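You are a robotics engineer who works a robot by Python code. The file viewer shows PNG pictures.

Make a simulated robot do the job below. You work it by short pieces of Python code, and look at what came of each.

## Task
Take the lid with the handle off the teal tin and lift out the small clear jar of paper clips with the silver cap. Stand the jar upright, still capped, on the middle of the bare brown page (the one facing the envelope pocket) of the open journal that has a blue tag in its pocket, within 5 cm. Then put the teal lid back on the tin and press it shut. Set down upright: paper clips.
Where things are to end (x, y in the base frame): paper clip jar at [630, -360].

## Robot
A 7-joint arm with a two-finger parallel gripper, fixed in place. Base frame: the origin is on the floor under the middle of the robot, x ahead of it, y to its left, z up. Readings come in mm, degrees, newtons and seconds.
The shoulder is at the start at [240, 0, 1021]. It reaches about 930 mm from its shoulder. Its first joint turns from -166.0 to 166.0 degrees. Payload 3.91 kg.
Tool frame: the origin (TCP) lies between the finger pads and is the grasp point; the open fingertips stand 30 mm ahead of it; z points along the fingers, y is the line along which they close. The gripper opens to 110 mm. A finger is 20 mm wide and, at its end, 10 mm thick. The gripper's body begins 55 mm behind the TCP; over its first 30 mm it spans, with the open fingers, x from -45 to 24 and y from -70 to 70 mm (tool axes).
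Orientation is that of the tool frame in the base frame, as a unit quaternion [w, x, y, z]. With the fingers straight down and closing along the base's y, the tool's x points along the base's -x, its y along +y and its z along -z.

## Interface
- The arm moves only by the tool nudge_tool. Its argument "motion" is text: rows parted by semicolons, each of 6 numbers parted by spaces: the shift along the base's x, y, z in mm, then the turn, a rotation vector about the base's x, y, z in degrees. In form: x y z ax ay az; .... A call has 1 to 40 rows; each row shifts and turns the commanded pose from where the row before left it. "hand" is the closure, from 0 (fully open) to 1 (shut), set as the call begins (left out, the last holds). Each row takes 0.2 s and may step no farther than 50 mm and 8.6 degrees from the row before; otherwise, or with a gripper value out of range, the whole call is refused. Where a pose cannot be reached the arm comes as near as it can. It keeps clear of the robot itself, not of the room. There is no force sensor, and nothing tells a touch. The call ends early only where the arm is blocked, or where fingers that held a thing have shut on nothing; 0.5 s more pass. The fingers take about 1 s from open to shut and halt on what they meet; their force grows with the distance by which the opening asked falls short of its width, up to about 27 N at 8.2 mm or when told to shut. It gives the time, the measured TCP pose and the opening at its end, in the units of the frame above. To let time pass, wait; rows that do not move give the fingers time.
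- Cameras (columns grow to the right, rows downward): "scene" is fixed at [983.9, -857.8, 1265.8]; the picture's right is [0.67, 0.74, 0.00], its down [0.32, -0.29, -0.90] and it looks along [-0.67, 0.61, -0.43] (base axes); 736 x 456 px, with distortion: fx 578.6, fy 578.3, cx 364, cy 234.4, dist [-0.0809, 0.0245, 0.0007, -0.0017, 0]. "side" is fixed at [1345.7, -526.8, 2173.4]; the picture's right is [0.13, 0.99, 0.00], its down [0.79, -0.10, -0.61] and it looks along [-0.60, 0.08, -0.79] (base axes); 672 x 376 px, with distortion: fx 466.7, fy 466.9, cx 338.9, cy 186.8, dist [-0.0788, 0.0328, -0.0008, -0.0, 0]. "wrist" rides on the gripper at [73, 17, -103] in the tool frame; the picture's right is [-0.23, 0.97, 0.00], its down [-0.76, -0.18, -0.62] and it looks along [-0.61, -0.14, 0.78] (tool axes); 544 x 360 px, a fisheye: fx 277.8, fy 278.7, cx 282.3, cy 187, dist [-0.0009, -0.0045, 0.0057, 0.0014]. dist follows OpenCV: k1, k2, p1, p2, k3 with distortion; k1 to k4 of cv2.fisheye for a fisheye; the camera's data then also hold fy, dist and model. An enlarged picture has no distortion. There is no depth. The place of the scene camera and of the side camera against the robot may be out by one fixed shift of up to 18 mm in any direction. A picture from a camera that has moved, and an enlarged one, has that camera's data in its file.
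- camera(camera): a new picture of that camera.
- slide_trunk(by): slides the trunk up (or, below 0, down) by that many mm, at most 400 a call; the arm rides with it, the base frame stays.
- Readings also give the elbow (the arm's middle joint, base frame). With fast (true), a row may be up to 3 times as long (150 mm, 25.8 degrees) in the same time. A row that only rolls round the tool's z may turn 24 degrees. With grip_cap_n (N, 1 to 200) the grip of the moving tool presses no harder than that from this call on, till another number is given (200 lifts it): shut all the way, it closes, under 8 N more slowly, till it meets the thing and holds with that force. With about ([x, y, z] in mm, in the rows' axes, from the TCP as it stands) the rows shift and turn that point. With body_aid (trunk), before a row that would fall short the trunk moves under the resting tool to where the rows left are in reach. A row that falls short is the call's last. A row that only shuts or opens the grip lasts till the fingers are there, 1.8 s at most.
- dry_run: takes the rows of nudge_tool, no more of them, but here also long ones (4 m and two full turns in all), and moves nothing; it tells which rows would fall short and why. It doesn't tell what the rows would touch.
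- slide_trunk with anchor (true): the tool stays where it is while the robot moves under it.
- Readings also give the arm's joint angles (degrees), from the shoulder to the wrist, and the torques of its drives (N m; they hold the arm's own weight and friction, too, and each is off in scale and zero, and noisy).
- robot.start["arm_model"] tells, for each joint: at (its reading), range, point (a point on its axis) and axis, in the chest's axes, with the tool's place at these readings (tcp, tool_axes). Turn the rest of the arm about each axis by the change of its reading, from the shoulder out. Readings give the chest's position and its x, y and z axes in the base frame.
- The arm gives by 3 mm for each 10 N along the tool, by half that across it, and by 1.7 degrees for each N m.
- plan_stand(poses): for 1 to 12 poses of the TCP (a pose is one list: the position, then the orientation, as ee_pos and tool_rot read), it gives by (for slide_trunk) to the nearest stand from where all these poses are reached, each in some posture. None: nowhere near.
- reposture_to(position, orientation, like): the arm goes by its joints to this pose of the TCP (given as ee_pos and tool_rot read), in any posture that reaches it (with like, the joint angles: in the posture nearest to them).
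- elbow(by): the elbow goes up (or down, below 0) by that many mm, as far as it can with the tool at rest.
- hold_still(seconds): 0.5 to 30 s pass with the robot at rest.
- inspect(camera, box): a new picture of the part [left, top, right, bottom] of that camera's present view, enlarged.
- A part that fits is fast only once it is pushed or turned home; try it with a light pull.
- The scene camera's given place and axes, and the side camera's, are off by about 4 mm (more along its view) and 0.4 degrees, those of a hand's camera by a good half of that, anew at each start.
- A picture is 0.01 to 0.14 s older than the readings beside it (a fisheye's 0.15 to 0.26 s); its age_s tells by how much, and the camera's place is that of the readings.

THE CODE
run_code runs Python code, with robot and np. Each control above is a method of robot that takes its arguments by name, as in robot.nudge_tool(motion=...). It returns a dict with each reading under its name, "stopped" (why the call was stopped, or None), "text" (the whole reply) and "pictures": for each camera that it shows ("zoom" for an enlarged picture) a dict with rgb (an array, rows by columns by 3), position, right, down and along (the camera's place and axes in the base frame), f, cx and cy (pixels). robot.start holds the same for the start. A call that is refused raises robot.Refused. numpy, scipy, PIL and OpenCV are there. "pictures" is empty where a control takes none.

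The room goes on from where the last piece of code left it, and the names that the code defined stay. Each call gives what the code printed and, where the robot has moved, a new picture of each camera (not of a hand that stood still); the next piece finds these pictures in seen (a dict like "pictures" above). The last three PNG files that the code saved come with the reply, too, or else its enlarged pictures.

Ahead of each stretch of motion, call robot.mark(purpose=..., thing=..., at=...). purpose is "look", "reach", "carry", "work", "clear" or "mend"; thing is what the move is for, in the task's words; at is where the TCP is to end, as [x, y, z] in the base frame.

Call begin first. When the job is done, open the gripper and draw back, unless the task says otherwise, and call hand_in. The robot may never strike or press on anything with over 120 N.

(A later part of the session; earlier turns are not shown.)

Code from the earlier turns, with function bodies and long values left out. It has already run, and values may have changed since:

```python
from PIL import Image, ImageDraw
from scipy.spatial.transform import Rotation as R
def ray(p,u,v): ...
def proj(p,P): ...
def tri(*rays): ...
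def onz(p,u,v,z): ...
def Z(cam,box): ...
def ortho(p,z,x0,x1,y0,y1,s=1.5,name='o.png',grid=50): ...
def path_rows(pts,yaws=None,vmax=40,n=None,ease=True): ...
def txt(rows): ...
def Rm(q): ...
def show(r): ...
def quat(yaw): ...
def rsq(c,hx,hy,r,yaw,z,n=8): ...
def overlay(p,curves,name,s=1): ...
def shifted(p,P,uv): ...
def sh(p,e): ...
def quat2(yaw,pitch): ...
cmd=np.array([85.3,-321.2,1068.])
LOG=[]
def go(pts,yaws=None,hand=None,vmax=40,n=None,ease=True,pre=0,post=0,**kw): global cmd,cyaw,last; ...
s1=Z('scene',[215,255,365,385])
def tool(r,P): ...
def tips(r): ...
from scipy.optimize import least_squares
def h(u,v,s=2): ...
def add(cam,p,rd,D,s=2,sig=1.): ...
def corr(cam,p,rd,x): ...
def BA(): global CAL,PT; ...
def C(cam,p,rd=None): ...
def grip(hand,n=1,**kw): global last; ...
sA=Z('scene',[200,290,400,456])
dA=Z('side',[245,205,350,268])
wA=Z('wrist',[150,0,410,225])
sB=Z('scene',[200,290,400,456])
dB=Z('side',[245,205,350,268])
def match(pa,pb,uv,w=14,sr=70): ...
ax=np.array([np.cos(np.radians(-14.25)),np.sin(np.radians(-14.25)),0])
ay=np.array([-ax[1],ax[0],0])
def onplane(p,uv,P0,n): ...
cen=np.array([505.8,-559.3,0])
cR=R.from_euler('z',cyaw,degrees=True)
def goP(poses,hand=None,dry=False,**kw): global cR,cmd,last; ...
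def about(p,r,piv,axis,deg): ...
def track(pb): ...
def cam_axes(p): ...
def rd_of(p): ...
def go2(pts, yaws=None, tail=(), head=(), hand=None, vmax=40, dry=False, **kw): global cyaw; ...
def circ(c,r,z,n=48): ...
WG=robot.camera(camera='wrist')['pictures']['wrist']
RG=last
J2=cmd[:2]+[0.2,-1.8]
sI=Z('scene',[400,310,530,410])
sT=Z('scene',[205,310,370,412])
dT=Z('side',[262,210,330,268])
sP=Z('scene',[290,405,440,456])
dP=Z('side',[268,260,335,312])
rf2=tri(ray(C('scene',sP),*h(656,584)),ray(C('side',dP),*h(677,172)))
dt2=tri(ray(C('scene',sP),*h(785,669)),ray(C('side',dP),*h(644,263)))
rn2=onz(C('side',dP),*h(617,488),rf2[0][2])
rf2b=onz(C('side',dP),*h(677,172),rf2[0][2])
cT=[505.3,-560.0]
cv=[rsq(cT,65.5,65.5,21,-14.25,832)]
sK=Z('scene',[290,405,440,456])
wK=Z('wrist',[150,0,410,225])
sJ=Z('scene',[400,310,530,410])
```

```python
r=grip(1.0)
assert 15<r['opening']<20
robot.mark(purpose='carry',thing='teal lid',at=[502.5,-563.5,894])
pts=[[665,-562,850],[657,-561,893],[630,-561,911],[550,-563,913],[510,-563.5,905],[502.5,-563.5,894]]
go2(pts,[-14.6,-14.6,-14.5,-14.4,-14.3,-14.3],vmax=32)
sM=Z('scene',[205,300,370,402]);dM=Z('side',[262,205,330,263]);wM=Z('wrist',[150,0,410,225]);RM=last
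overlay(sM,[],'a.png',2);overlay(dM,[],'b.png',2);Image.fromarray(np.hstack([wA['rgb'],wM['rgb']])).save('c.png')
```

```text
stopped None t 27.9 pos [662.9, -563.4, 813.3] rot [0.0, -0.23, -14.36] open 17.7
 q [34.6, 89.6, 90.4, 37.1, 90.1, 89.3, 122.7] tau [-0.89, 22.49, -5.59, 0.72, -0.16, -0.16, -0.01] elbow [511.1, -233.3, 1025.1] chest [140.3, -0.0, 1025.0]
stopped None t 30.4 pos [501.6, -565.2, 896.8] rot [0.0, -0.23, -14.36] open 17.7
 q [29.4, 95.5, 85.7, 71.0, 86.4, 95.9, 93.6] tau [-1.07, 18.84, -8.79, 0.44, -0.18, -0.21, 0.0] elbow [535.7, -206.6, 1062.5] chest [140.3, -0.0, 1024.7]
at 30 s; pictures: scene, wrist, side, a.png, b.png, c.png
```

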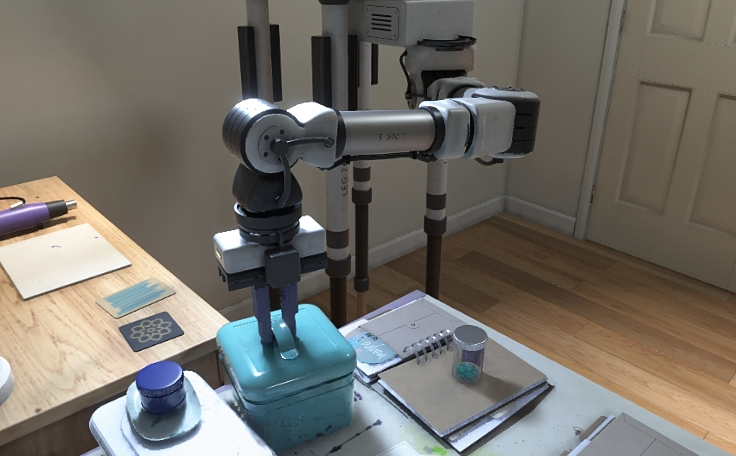

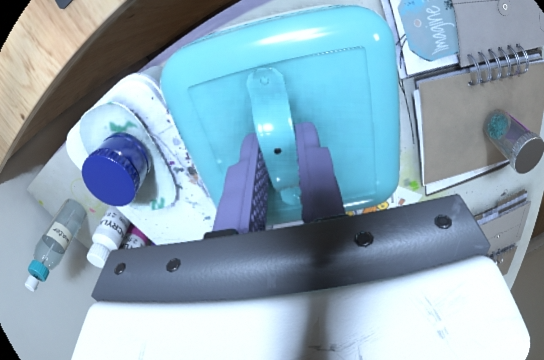

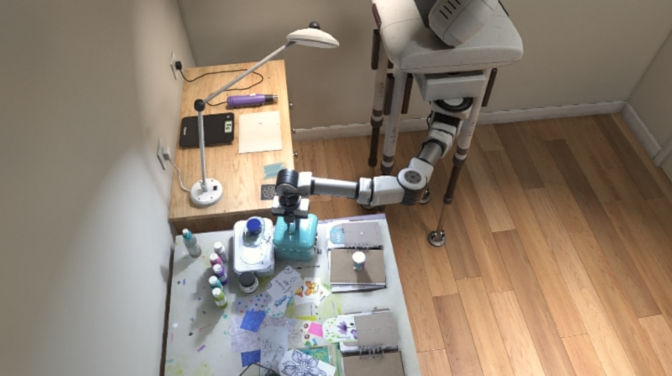

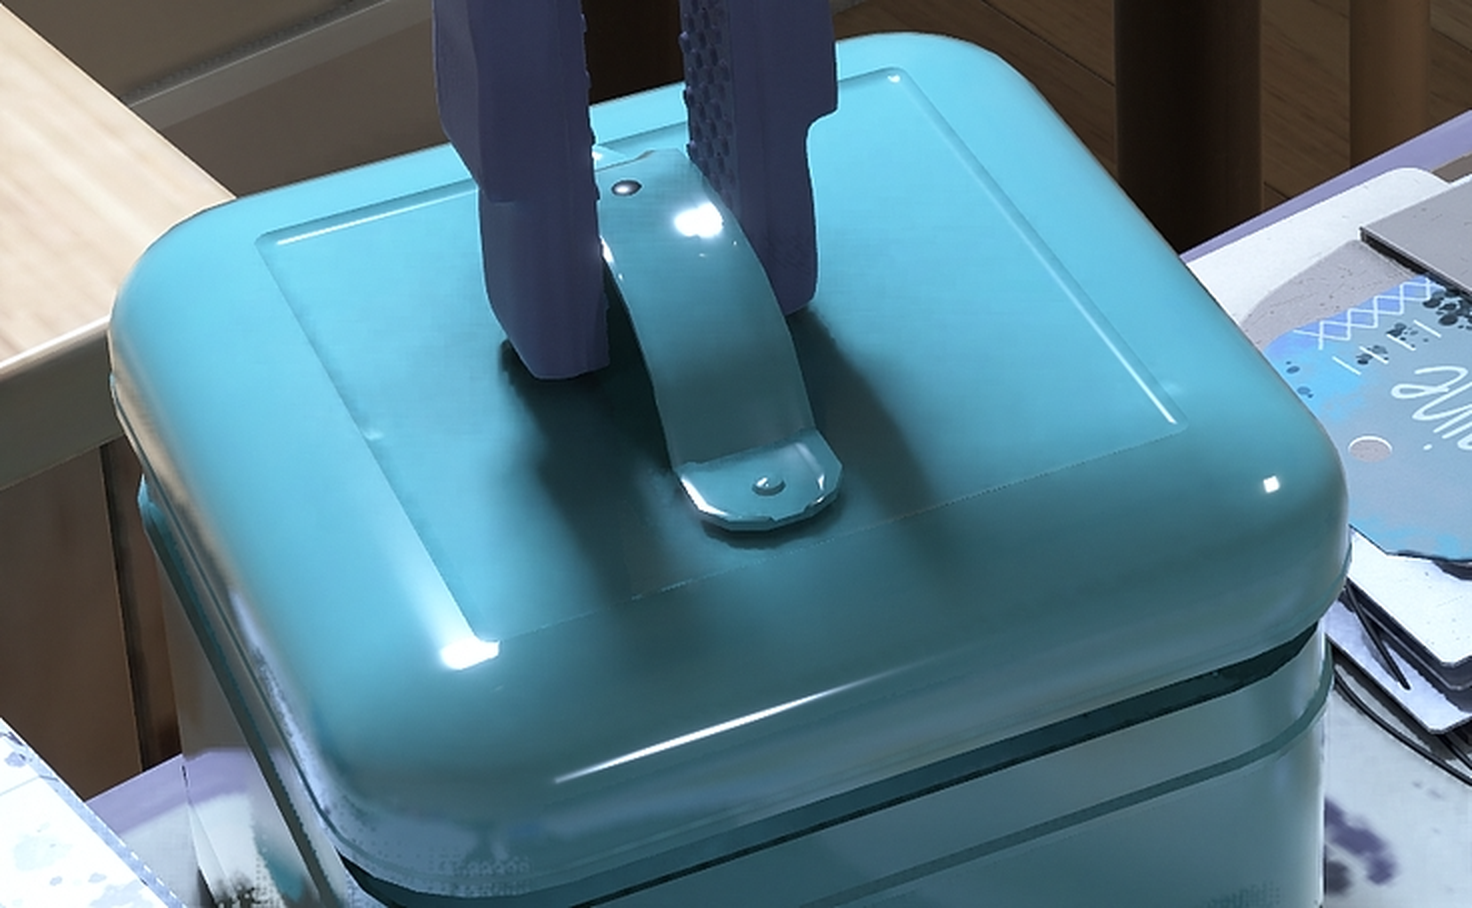

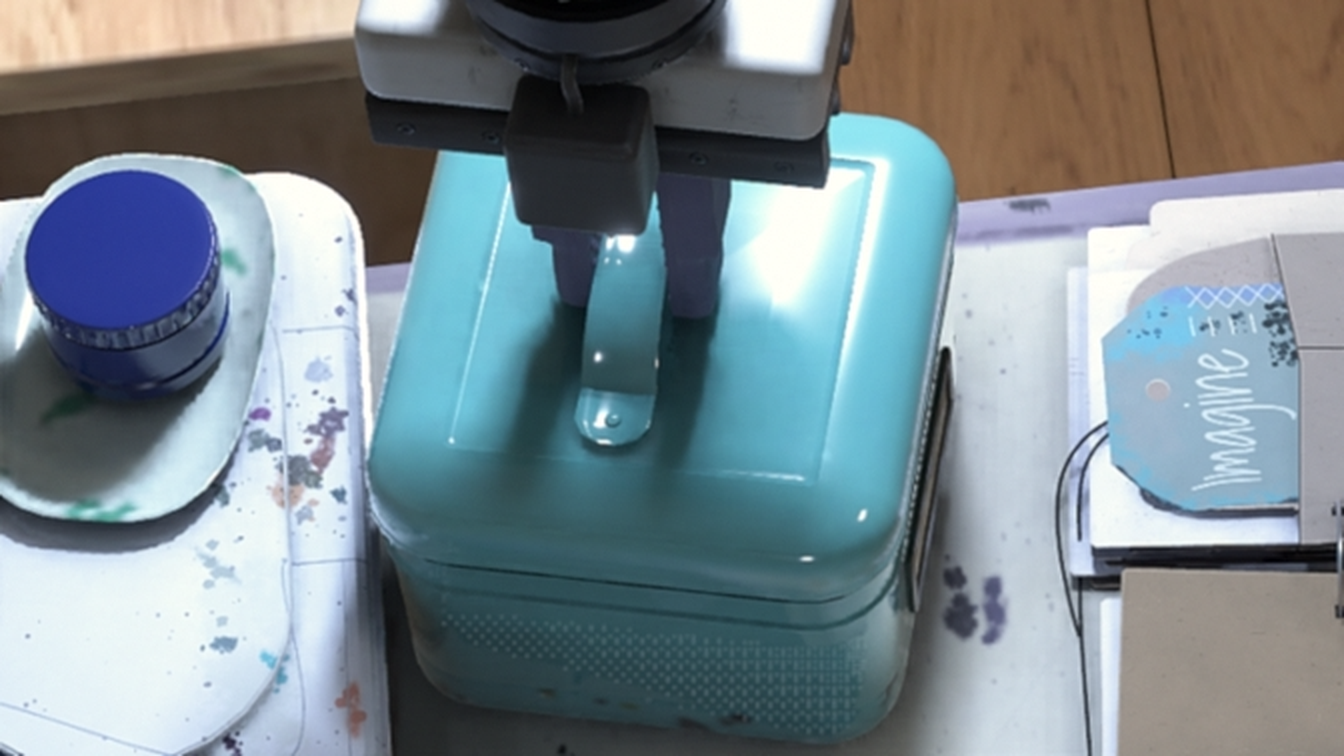

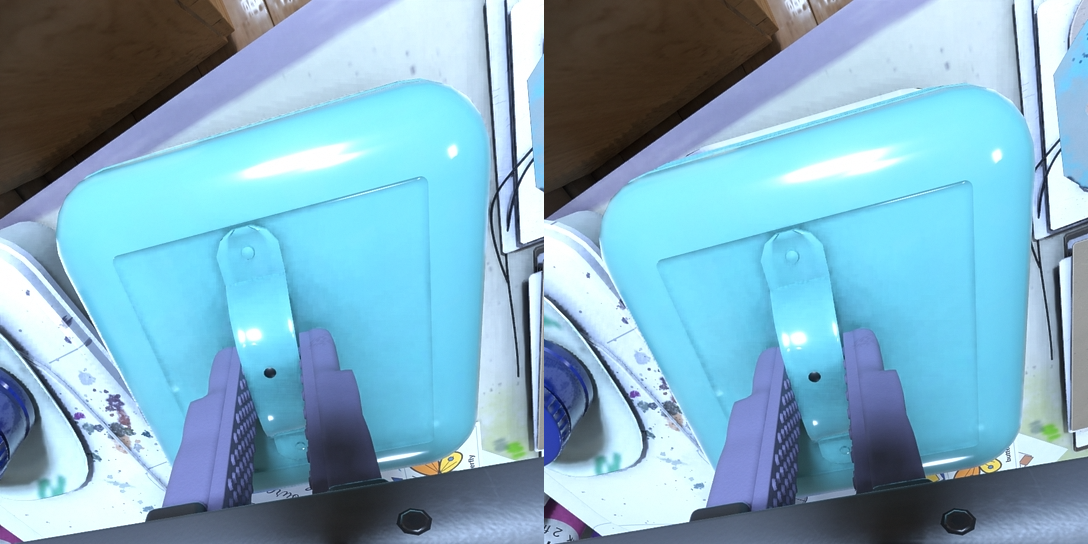

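```python
sN=Z('scene',[200,290,400,456]);dN=Z('side',[245,205,350,268])
print('rivet now',tri(ray(C('scene',sM),*h(768,484)),ray(C('side',dM),*h(613,418))))
print('rivet A',tri(ray(C('scene',sA),*h(694,415)),ray(C('side',dA),*match(dB,dA,h(603,369),w=8)[0])))
print('rivet B',tri(ray(C('scene',sB),*h(691,314)),ray(C('side',dB),*h(603,369))))
def lidtrack(sX,dX,sR=sB,dR=dB):
    for nm,a,b in (('rivet',h(691,314),h(603,369)),('NR',h(945,279),h(793,424)),('NL',h(520,408),h(451,391))):
        m1,q1=match(sR,sX,a,w=12);m2,q2=match(dR,dX,b,w=12,sr=35)
        P0=tri(ray(C('scene',sR),*a),ray(C('side',dR),*b))[0];P1,e=tri(ray(C('scene',sX),*m1),ray(C('side',dX),*m2))
        print(nm,round(q1,2),round(q2,2),e,'vs A',P1-P0+[.3,1.05,25.4])
def tintrack(sX,dX):
    for nm,a,b in (('spot',h(897,648),h(715,617)),('spot3',h(848,688),h(677,618))):
        m1,q1=match(sB,sX,a,w=12);m2,q2=match(dB,dX,b,w=6,sr=35)
        P0=tri(ray(C('scene',sB),*a),ray(C('side',dB),*b))[0];P1,e=tri(ray(C('scene',sX),*m1),ray(C('side',dX),*m2))
        print(nm,round(q1,2),round(q2,2),e,'vs A',P1-P0+[.3,1.05,25.4])
lidtrack(sN,dN);tintrack(sN,dN)
# fit of the rim's bright top edge
from scipy.ndimage import map_coordinates
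def ridge_pts(p,c,yaw):
    g=p['rgb'].astype(float).mean(2);out=[]
    M=R.from_euler('z',yaw,degrees=True)
    for nm,n,t,hh in (('+x',[1,0,0],[0,1,0],66),('-x',[-1,0,0],[0,1,0],66),('+y',[0,1,0],[1,0,0],65),('-y',[0,-1,0],[1,0,0],65)):
        n=M.apply(n);t=M.apply(t);L=[];ss=np.linspace(-40,40,17)
        for s in ss:
            o=np.linspace(-3,3,61);P=np.r_[c,832]+s*t+(hh+o)[:,None]*n
            uv=proj(p,P);v=map_coordinates(g,[uv[:,1],uv[:,0]],order=3);L.append(hh+o[v.argmax()])
        k=np.polyfit(ss,L,1);print(nm,round(np.median(L),2),'slope deg',round(np.degrees(k[0]),2),'sd',round(np.std(L-np.polyval(k,ss)),2))
ridge_pts(C('scene',sT),cT,-14.25);ridge_pts(C('side',dT),cT,-14.25)
for nm,uv in (('FL',(254,235)),('FR',(905,65)),('NR',(1190,428)),('NL',(484,644))): print(nm,onz(C('scene',sM),*h(*uv),844.8+16.4),onz(C('scene',s1),*h(*{'FL':(359,571),'FR':(862,433),'NR':(1084,722),'NL':(537,900)}[nm]),844.8))
```

```text
rivet now (array([ 541.7, -575.7,  864.3]), [0.3, 0.3])
rivet A (array([ 540.7, -575. ,  846.7]), [0.1, 0.1])
rivet B (array([ 542. , -574.7,  872.9]), [0.0, 0.0])
rivet 0.96 0.93 [0.1, 0.1] vs A [ 0.5 -0.2 17.1]
NR 0.96 0.98 [0.1, 0.1] vs A [ 0.7 -0.3 16.7]
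NL 0.98 0.99 [0.0, 0.0] vs A [ 0.3 -0.2 17.3]
spot 0.93 0.83 [2.6, 2.6] vs A [ 19.4 -18.5  27.3]
spot3 0.79 0.94 [5.9, 5.9] vs A [-15.2  -2.  -17.6]
+x 66.1 slope deg 0.45 sd 0.19
-x 67.7 slope deg -0.76 sd 0.09
+y 66.1 slope deg 1.17 sd 0.78
-y 64.5 slope deg 0.03 sd 0.37
+x 65.9 slope deg 0.62 sd 0.95
-x 66.1 slope deg -0.45 sd 0.05
+y 64.0 slope deg -0.26 sd 0.06
-y 66.4 slope deg 0.24 sd 0.58
FL [ 446.8 -593.   861.2] [ 446.9 -590.6  844.8]
FR [ 472.5 -502.   861.2] [ 471.6 -500.   844.8]
NR [ 565.6 -526.6  861.2] [ 564.1 -524.4  844.8]
NL [ 541.  -617.   861.2] [ 540.9 -615.2  844.8]
at 30 s; pictures: 117_zoom.png, 118_zoom.png
```

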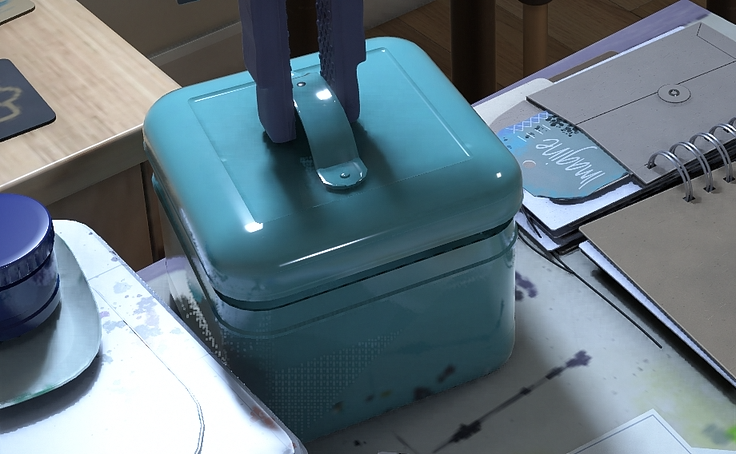

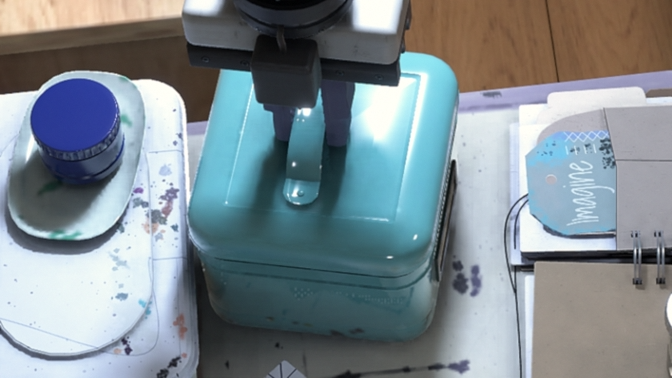

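```python
def strip(p,P0,t,n,ss,oo):
    g=p['rgb'].astype(float)
    P=P0+ss[None,:,None]*t+oo[:,None,None]*n
    uv=proj(p,P.reshape(-1,3))
    return np.stack([map_coordinates(g[...,k],[uv[:,1],uv[:,0]],order=3).reshape(len(oo),len(ss)) for k in range(3)],2)
sO=Z('scene',[235,340,365,420]);dO=Z('side',[262,215,330,263])
ss=np.arange(-70,70,.1);oo=np.arange(12,-16,-.1);ims=[]
for p in (C('scene',sO),C('side',dO),C('side',dT)):
    S=strip(p,np.r_[cT,832]+66.3*ax,ay,np.array([0,0,1.]),ss,oo);ims.append(S)
    g=S.mean(2)
    for s in (-38,-20,0,20,38):
        v=g[:,np.abs(ss-s)<4].mean(1);d=np.gradient(v)
        k=(oo>-3)&(oo<7);k2=(oo<-7)&(oo>-14)
        print(s,'dark starts',round(oo[k][d[k].argmin()],1),'ends',round(oo[k][d[k].argmax()],1),'min',round(oo[k][v[k].argmin()],1),'bead',round(oo[k2][v[k2].argmin()],1))
    print()
Image.fromarray(np.clip(np.vstack(ims)*1.4,0,255).astype(np.uint8)).save('a.png')
for nm,a in (('spot',h(897,738)),('spot3',h(850,778)),('spot4',h(760,790)),('spot2',h(680,808))):
    m,q=match(sA,sN,a,w=10,sr=8);P=onplane(C('scene',sA),a,cen+65.5*ax,ax);D=onz(C('scene',sN),*m,P[2])-P;print(nm,round(q,2),round((P-cen)@ay),np.round([D@ax,D@ay],2).tolist())
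```

```text
-38 dark starts 1.1 ends 0.0 min 0.3 bead -10.8
-20 dark starts 0.9 ends -0.1 min 0.1 bead -12.5
0 dark starts 4.3 ends -0.4 min -0.1 bead -12.8
20 dark starts 4.1 ends -0.5 min -0.2 bead -13.0
38 dark starts 3.8 ends -0.7 min -0.4 bead -13.1

-38 dark starts -1.0 ends -2.6 min -1.8 bead -14.0
-20 dark starts -1.3 ends -2.9 min -2.1 bead -14.0
0 dark starts -1.5 ends -3.0 min -2.3 bead -14.0
20 dark starts -1.9 ends -3.0 min -2.6 bead -14.0
38 dark starts -2.1 ends -3.0 min -2.9 bead -14.0

-38 dark starts -2.5 ends -0.3 min -3.0 bead -14.0
-20 dark starts -2.6 ends 6.8 min -3.0 bead -14.0
0 dark starts -3.0 ends 0.8 min -3.0 bead -14.0
20 dark starts -3.0 ends 1.3 min -3.0 bead -14.0
38 dark starts -3.0 ends -1.2 min -3.0 bead -14.0

spot 0.98 25 [1.14, -0.97]
spot3 0.97 13 [1.06, -1.3]
spot4 0.94 -7 [1.01, -1.29]
spot2 0.84 -25 [0.69, -0.89]
at 30 s; pictures: a.png
```

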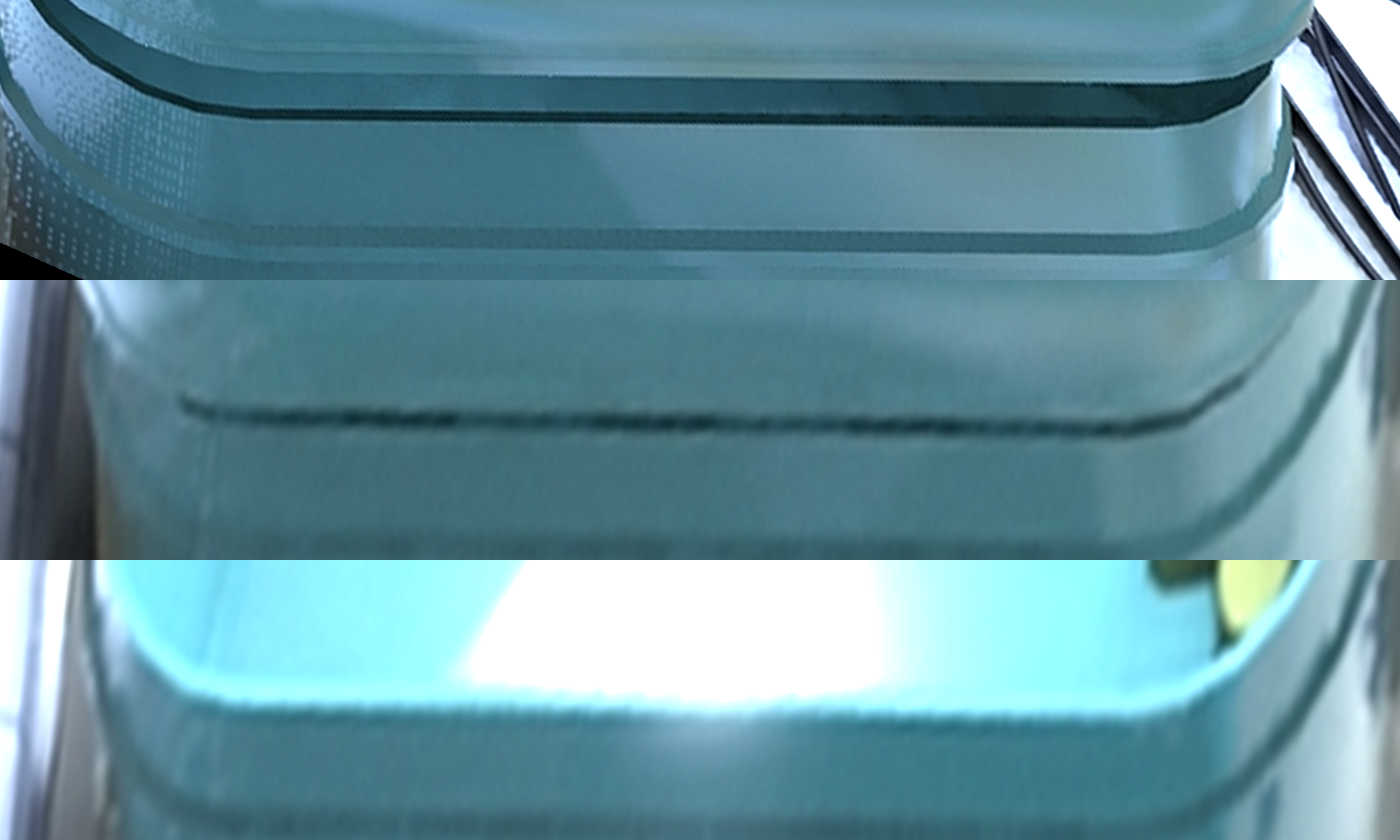

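```python
R2=R.from_rotvec(0.3*ax+[0,0,-0.25],degrees=True)*cR
xy=cmd[:2]+[0.2,-1.0]
robot.mark(purpose='work',thing='teal lid',at=[float(xy[0]),float(xy[1]),871])
goP([(np.r_[xy,z],R2) for z in (892,889.5,886.5,883,879.5)])
sQ=Z('scene',[200,290,400,456]);dQ=Z('side',[245,205,350,268]);lidtrack(sQ,dQ)
def spots(sX):
    for nm,a in (('spot',h(897,738)),('spot3',h(850,778)),('spot4',h(760,790))):
        m,q=match(sN,sX,np.array(a)+[-2,3],w=10,sr=14);P=onplane(C('scene',sN),np.array(a)+[-2,3],cen+66.5*ax,ax);D=onplane(C('scene',sX),m,cen+66.5*ax,ax)-P;print(nm,round(q,2),D)
spots(sQ)
overlay(sQ,[],'a.png',2);overlay(dQ,[],'b.png',2)
```

```text
stopped None t 31.6 pos [504.2, -566.8, 888.1] rot [-0.34, -0.23, -14.48] open 17.7
 q [29.5, 94.8, 86.1, 70.8, 86.9, 95.1, 93.7] tau [0.27, 11.82, -3.52, 1.71, -0.67, 0.02, -0.04] elbow [534.9, -209.0, 1059.7] chest [139.9, 0.5, 1025.1]
rivet 0.94 0.96 [0.1, 0.1] vs A [ 0.9 -1.9  9.2]
NR 0.98 0.95 [0.0, 0.0] vs A [ 1.2 -2.   9. ]
NL 0.97 0.98 [0.1, 0.1] vs A [ 1.  -2.   9.6]
spot 0.99 [-0. -0.  0.]
spot3 0.99 [0. 0. 0.]
spot4 0.96 [-0.  -0.   0.1]
at 32 s; pictures: scene, wrist, side, a.png, b.png
```

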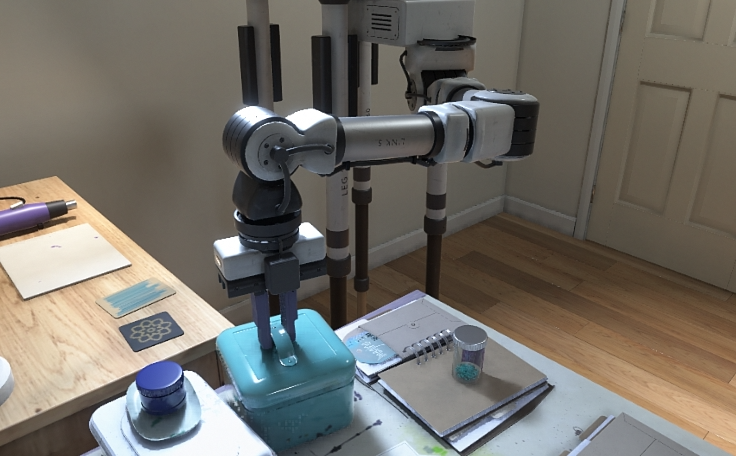

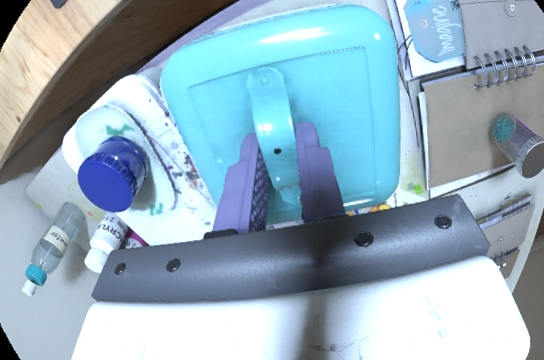

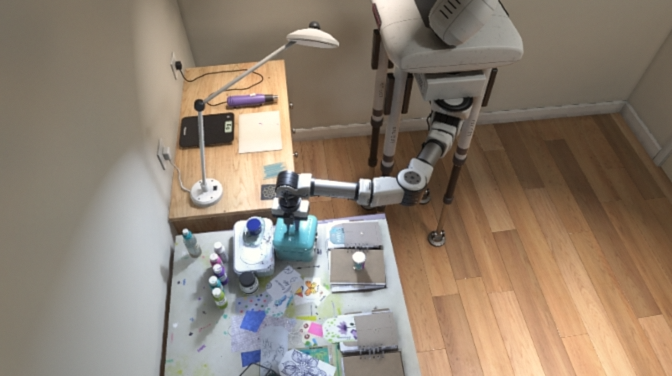

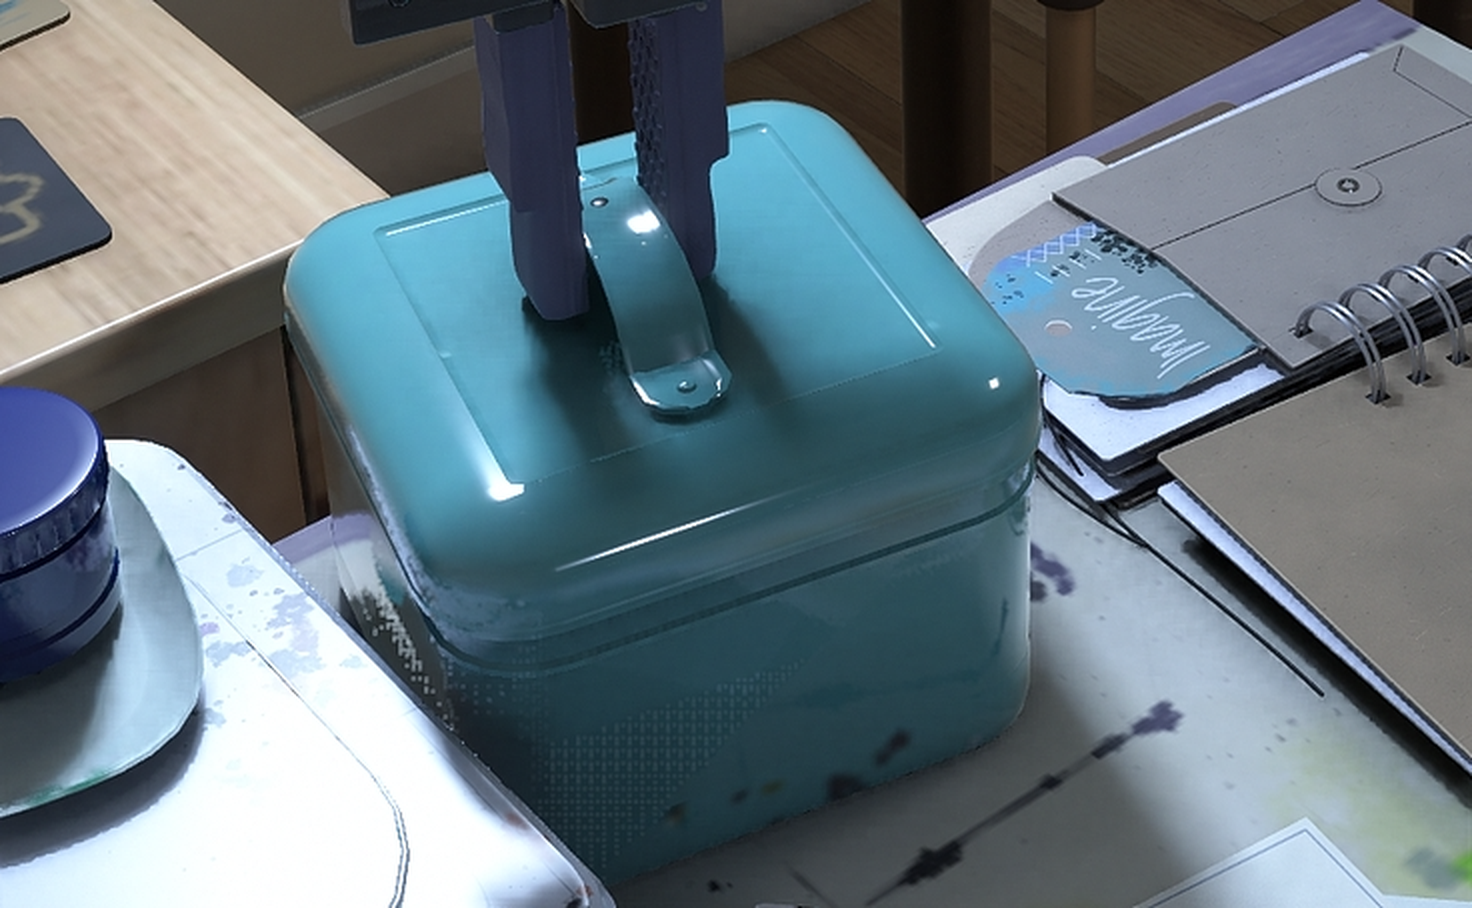

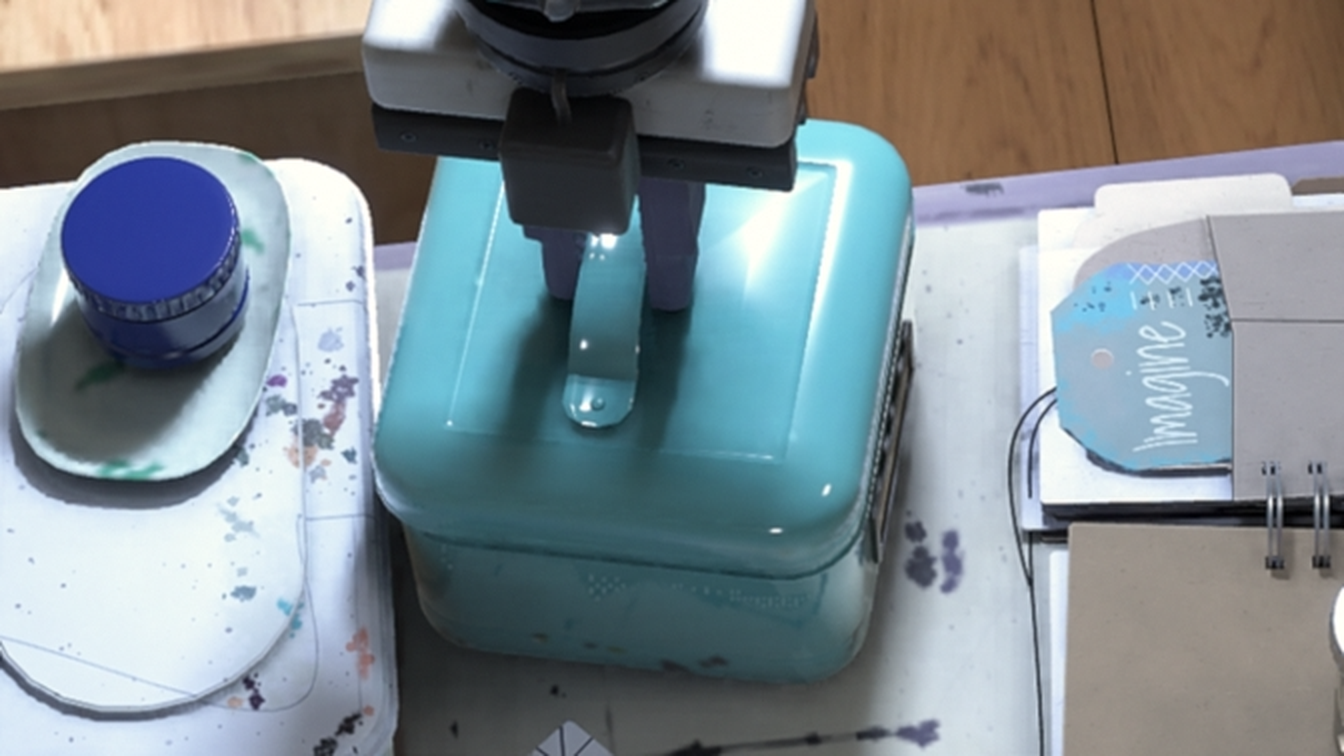

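```python
goP([(np.r_[xy,z],R2) for z in (877,874.5,872.5,870.5)])
sR=Z('scene',[200,290,400,456]);dR=Z('side',[245,205,350,268]);lidtrack(sR,dR);spots(sR)
overlay(sR,[],'a.png',2);overlay(dR,[],'b.png',2)
```

```text
stopped None t 32.7 pos [502.2, -567.1, 881.9] rot [0.23, -0.23, -14.48] open 17.6
 q [29.8, 94.4, 86.6, 70.6, 87.2, 94.9, 93.9] tau [-1.3, 10.03, -1.54, 0.43, -0.43, 0.1, -0.01] elbow [534.5, -208.9, 1056.2] chest [139.8, 0.5, 1024.8]
rivet 0.53 0.81 [1.1, 1.1] vs A [-2.8 -2.4 -0.7]
NR 0.91 0.89 [0.4, 0.4] vs A [ 0.6 -1.8  3.9]
NL 0.79 0.97 [1.8, 1.8] vs A [ 8.1 -0.  10.4]
spot 0.98 [-0.  -0.1  1.3]
spot3 0.97 [-0.1 -0.2  1.2]
spot4 0.95 [-0.1 -0.2  1.2]
at 33 s; pictures: scene, wrist, side, a.png, b.png
```

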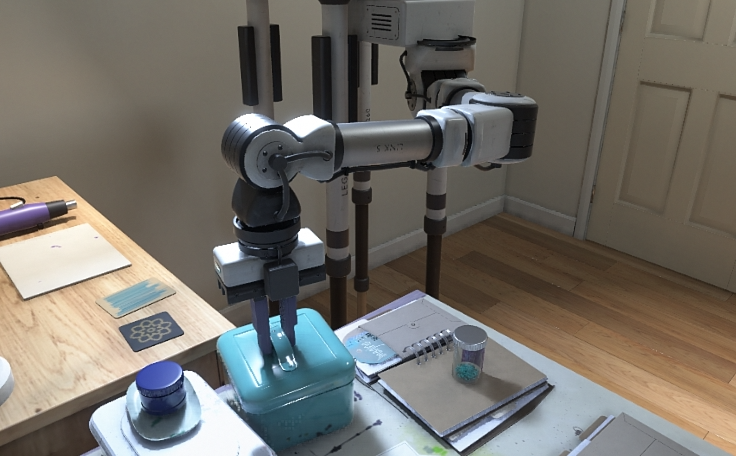

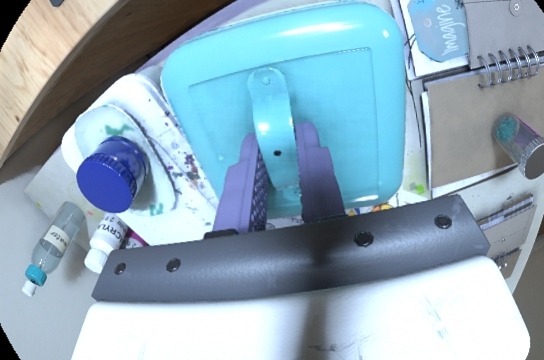

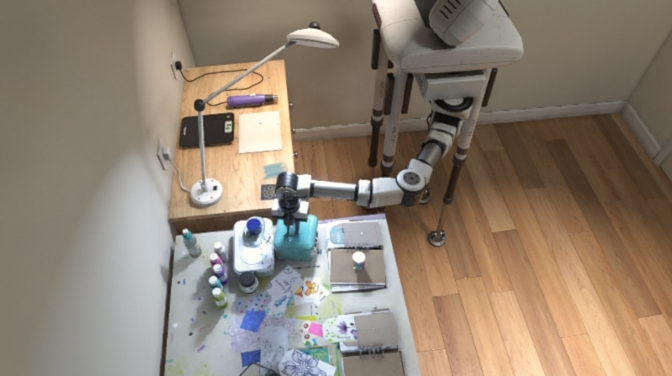

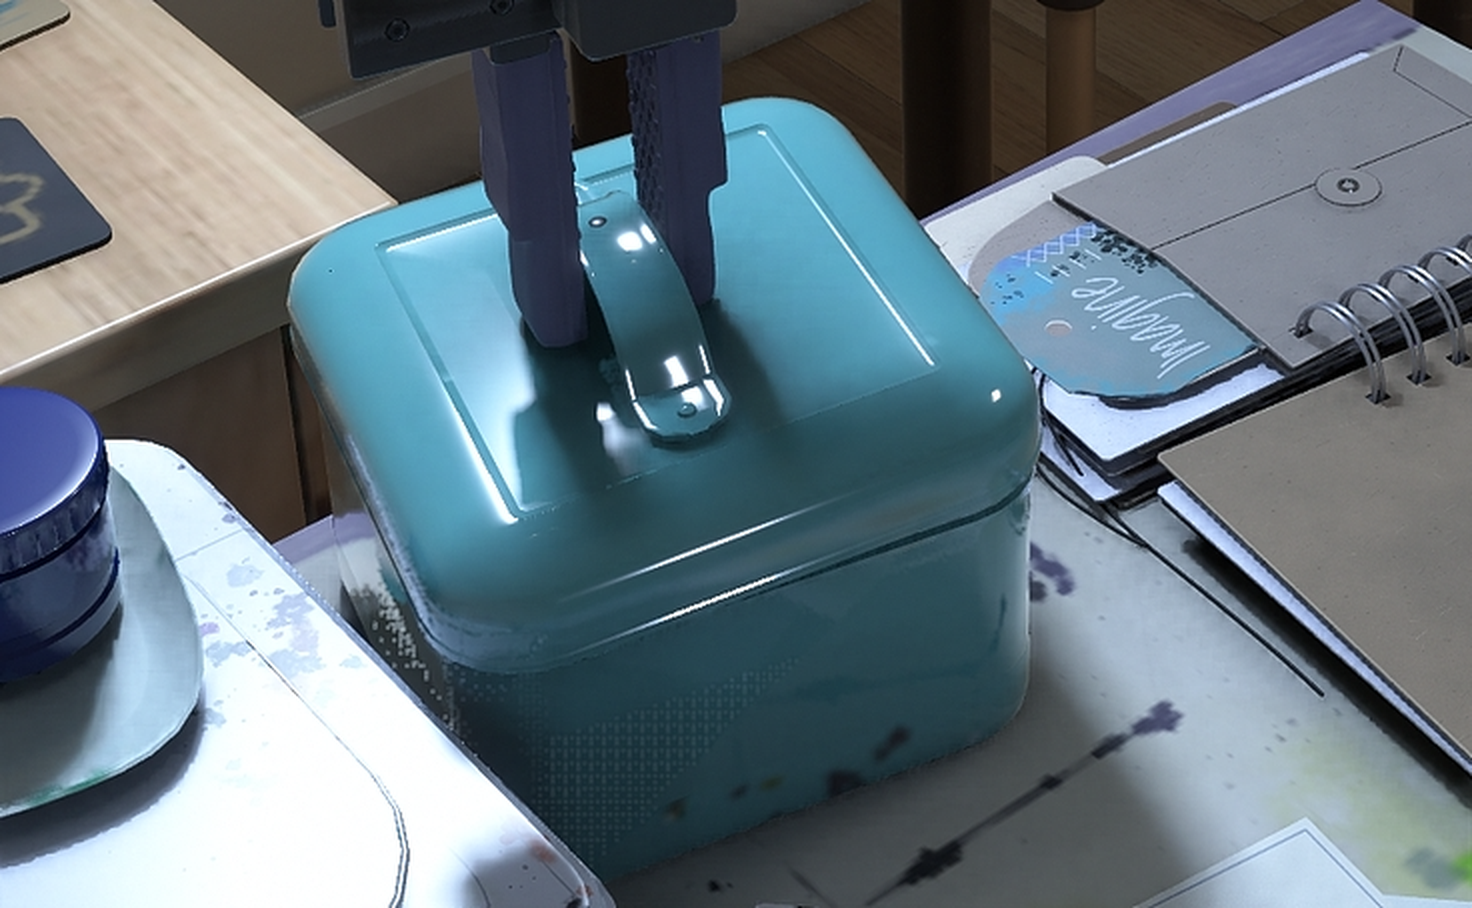

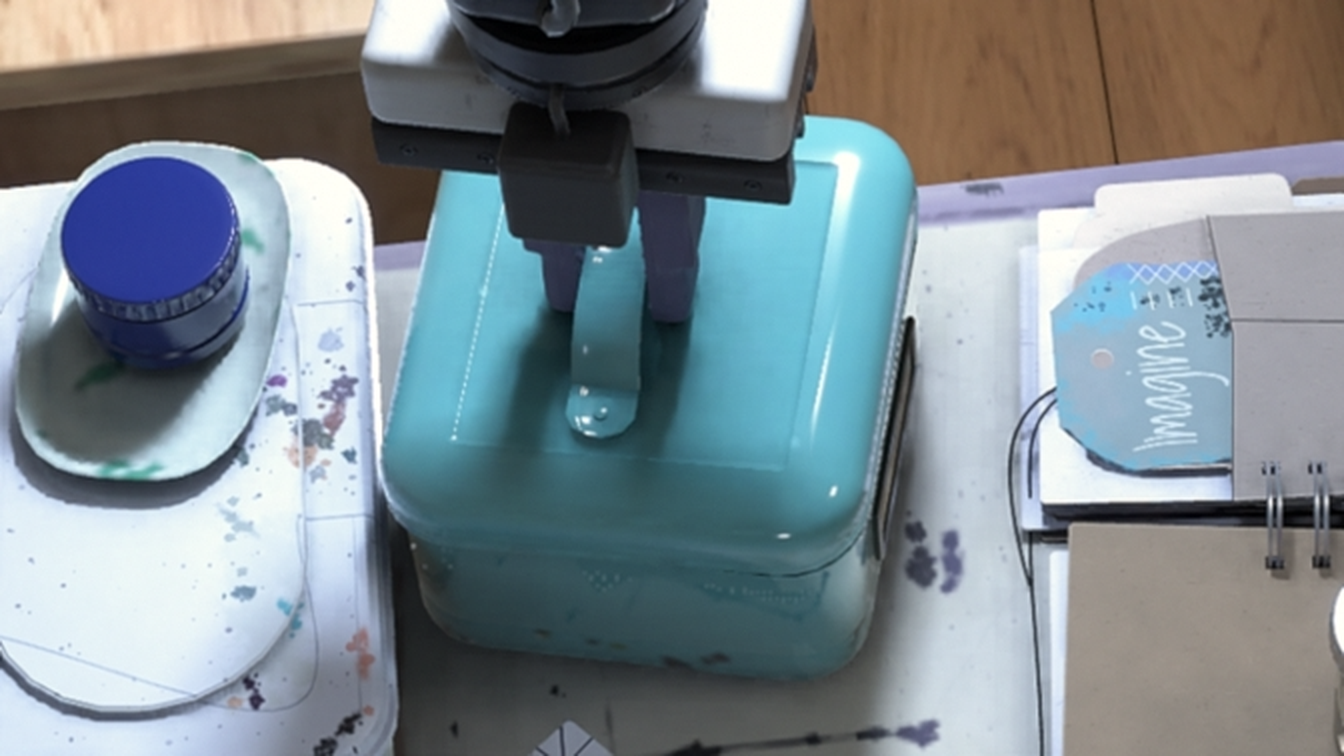

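```python
sS=Z('scene',[205,300,370,402]);dS=Z('side',[262,205,330,263]);wS=Z('wrist',[150,0,410,225]);RS=last
overlay(sS,[],'a.png',2);overlay(dS,[],'b.png',2);overlay(wS,[],'c.png',2)
```

```text
at 33 s; pictures: a.png, b.png, c.png
```

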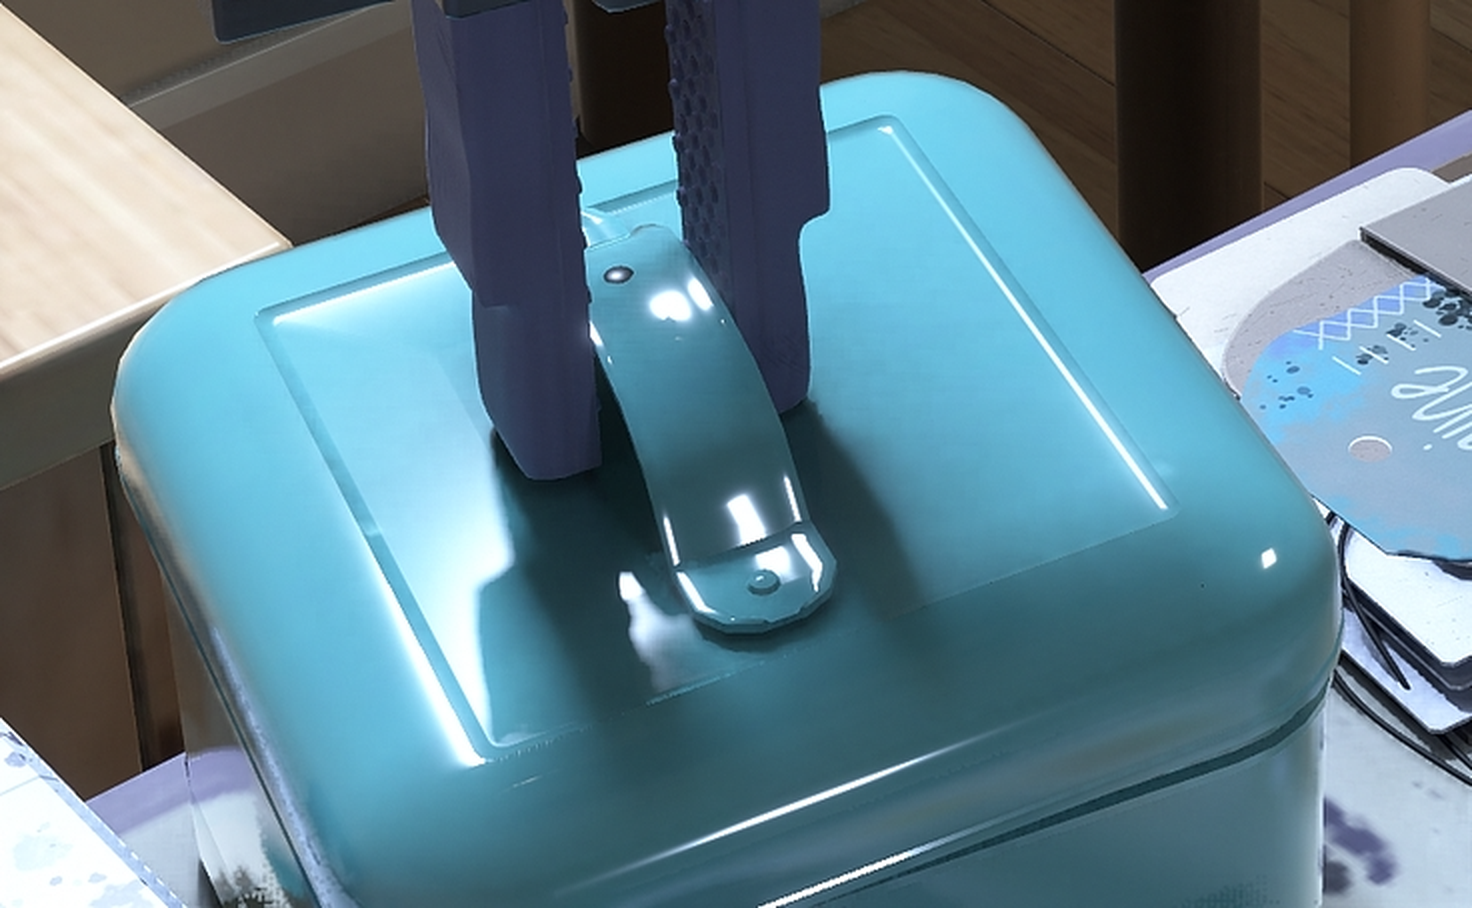

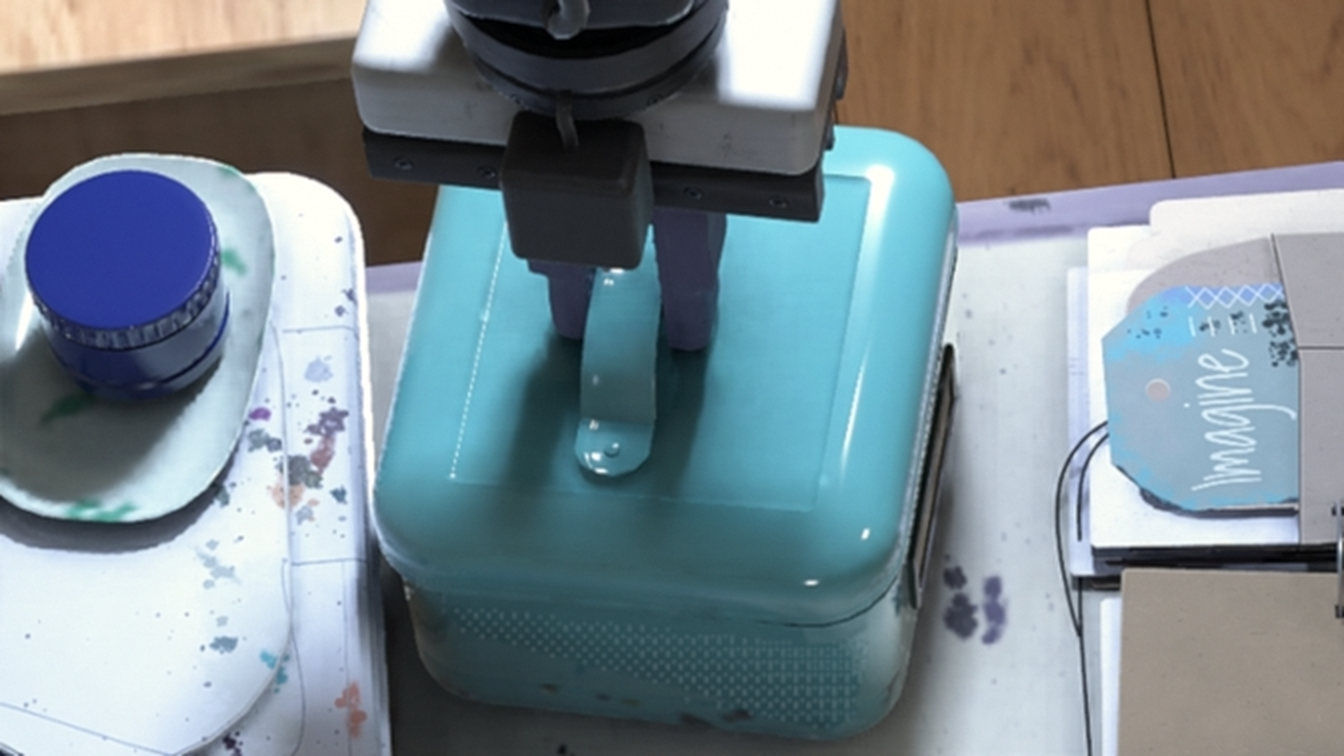

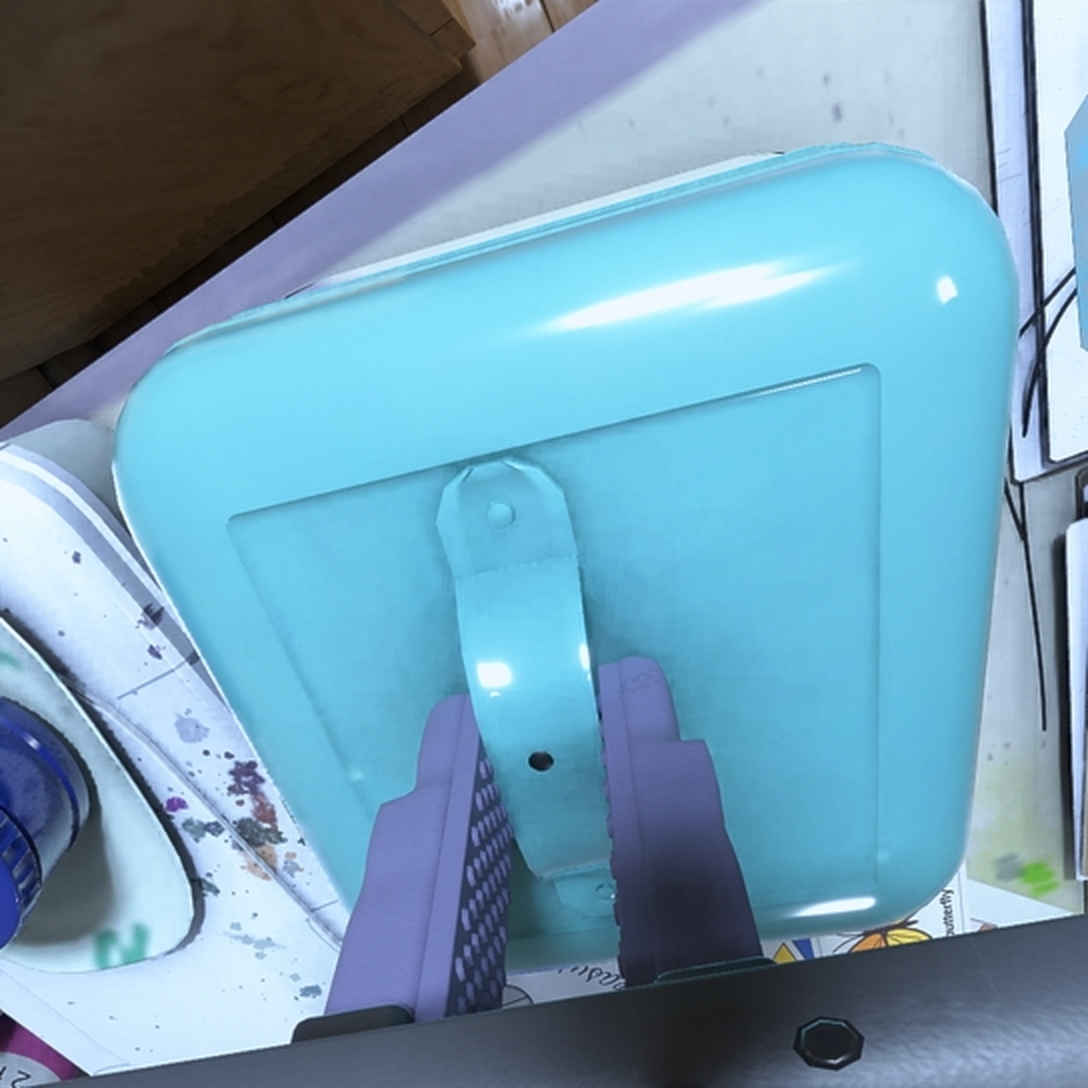

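```python
MA=R.from_euler('z',-14.25,degrees=True)
# lid model from the hover pictures (lid frame: origin under the panel's middle at the skirt's lower edge)
uvM={'FL':(254,235),'FR':(905,65),'NR':(1190,428),'NL':(484,644),'rn':(768,484),'dot':(626,187)}
uv1={'FL':(359,571),'FR':(862,433),'NR':(1084,722),'NL':(537,900),'rn':(761,774),'dot':(648,539)}
z1_={'FL':844.8,'FR':844.8,'NR':844.8,'NL':844.8,'rn':846.5,'dot':863.9}
P1={k:onz(C('scene',s1),*h(*uv1[k]),z1_[k]) for k in uv1};P1['rf']=PT['rf']
O1=np.mean([P1[k] for k in ('FL','FR','NR','NL')],0);O1[2]=821.5
LM={k:MA.inv().apply(v-O1) for k,v in P1.items()};print(O1,LM)
def lidpose(obs):
    def f(x):
        M=MA*R.from_rotvec(x[3:],degrees=True)
        return np.concatenate([proj(p,O1+MA.apply(x[:3])+M.apply(LM[k]))[0]-h(*uv) for p,D in obs for k,uv in D.items()])
    s=least_squares(f,np.zeros(6));x=s.x;M=R.from_rotvec(x[3:],degrees=True)
    print('shift(tin axes)',np.round(x[:3],2).tolist(),'rot',np.round(x[3:],2).tolist(),'rms',round(np.sqrt((s.fun**2).mean()),2))
    for k,P in (('FL',[-60,-59,0]),('FR',[-60,59,0]),('NR',[60,59,0]),('NL',[60,-59,0])): print('  ',k,x[:3]+M.apply(P)-P)
    return x
xM=lidpose([(C('scene',sM),uvM),(C('side',dM),{'rn':(613,418),'FR':(873,162),'NR':(817,483),'NL':(446,443)})])
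xQ=lidpose([(C('scene',sQ),{'FL':(374,229),'FR':(771,121),'NR':(943,350),'NL':(513,486),'rn':(686,386),'dot':(599,202)}),(C('side',dQ),{'rn':(598,403),'FR':(836,165),'NR':(785,460),'NL':(445,426)})])
xS=lidpose([(C('scene',sS),{'FL':(254,314),'FR':(896,112),'NR':(1180,512),'NL':(482,764),'rn':(763,581),'dot':(619,273)}),(C('side',dS),{'rn':(612,448),'FR':(870,180),'NR':(814,512),'NL':(446,478)})])
# wrench from the joint torques
AM=robot.start['arm_model']
def jac(r):
    pts=[np.array(p) for p in AM['point']]+[np.array(AM['tcp'])];axs=[np.array(a) for a in AM['axis']]
    for i in range(7):
        M=R.from_rotvec(axs[i]*(r['joint angles'][i]-AM['at'][i]),degrees=True)
        for j in range(i+1,8):
            pts[j]=pts[i]+M.apply(pts[j]-pts[i])
            if j<7: axs[j]=M.apply(axs[j])
    return np.array([np.r_[np.cross(a,(pts[7]+[0,0,-15]-p)/1000),a] for a,p in zip(axs,pts)])
def wrench(r,ref):
    W=1/np.array([.3,.3,.25,.2,.05,.05,.04]);d=np.array(r['joint torques'])-ref['joint torques']
    w=np.linalg.lstsq(jac(r)*W[:,None],-d*W,rcond=None)[0];print('F',MA.inv().apply(w[:3]),'M',np.round(MA.inv().apply(w[3:]),2).tolist())
wrench(LOG[-2],RM);wrench(LOG[-1],RM)
```

```text
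[ 505.9 -557.5  821.5] {'FL': array([-49. , -46.6,  23.3]), 'FR': array([-47.4,  47.4,  23.3]), 'NR': array([48.3, 46.5, 23.3]), 'NL': array([ 48.1, -47.3,  23.3]), 'rn': array([37.9, -6.1, 25. ]), 'dot': array([-8. , -7.2, 42.4]), 'rf': array([-40. ,  -6.3,  25.4])}
shift(tin axes) [2.08, -2.63, 17.49] rot [-0.51, -0.07, 0.11] rms 1.16
   FL [ 2.2 -2.7 17.9]
   FR [ 2.  -2.8 16.9]
   NR [ 2.  -2.5 17. ]
   NL [ 2.2 -2.5 18.1]
shift(tin axes) [2.6, -3.93, 9.92] rot [-0.06, 0.48, 0.08] rms 0.74
   FL [ 2.7 -4.  10.5]
   FR [ 2.5 -4.  10.4]
   NR [ 2.5 -3.9  9.4]
   NL [ 2.7 -3.9  9.5]
shift(tin axes) [1.05, -2.94, 5.21] rot [2.53, 2.96, -0.05] rms 1.3
   FL [ 1.  -2.9  5.7]
   FR [ 1.2 -3.  10.9]
   NR [ 1.1 -3.   4.7]
   NL [ 0.9 -2.9 -0.5]
F [ 3.1 -0.3 13.8] M [-0.13, 0.2, -0.04]
F [-0.9  0.6 17.7] M [-0.47, -0.43, -0.01]
at 33 s; pictures: none, as the robot has not moved
```

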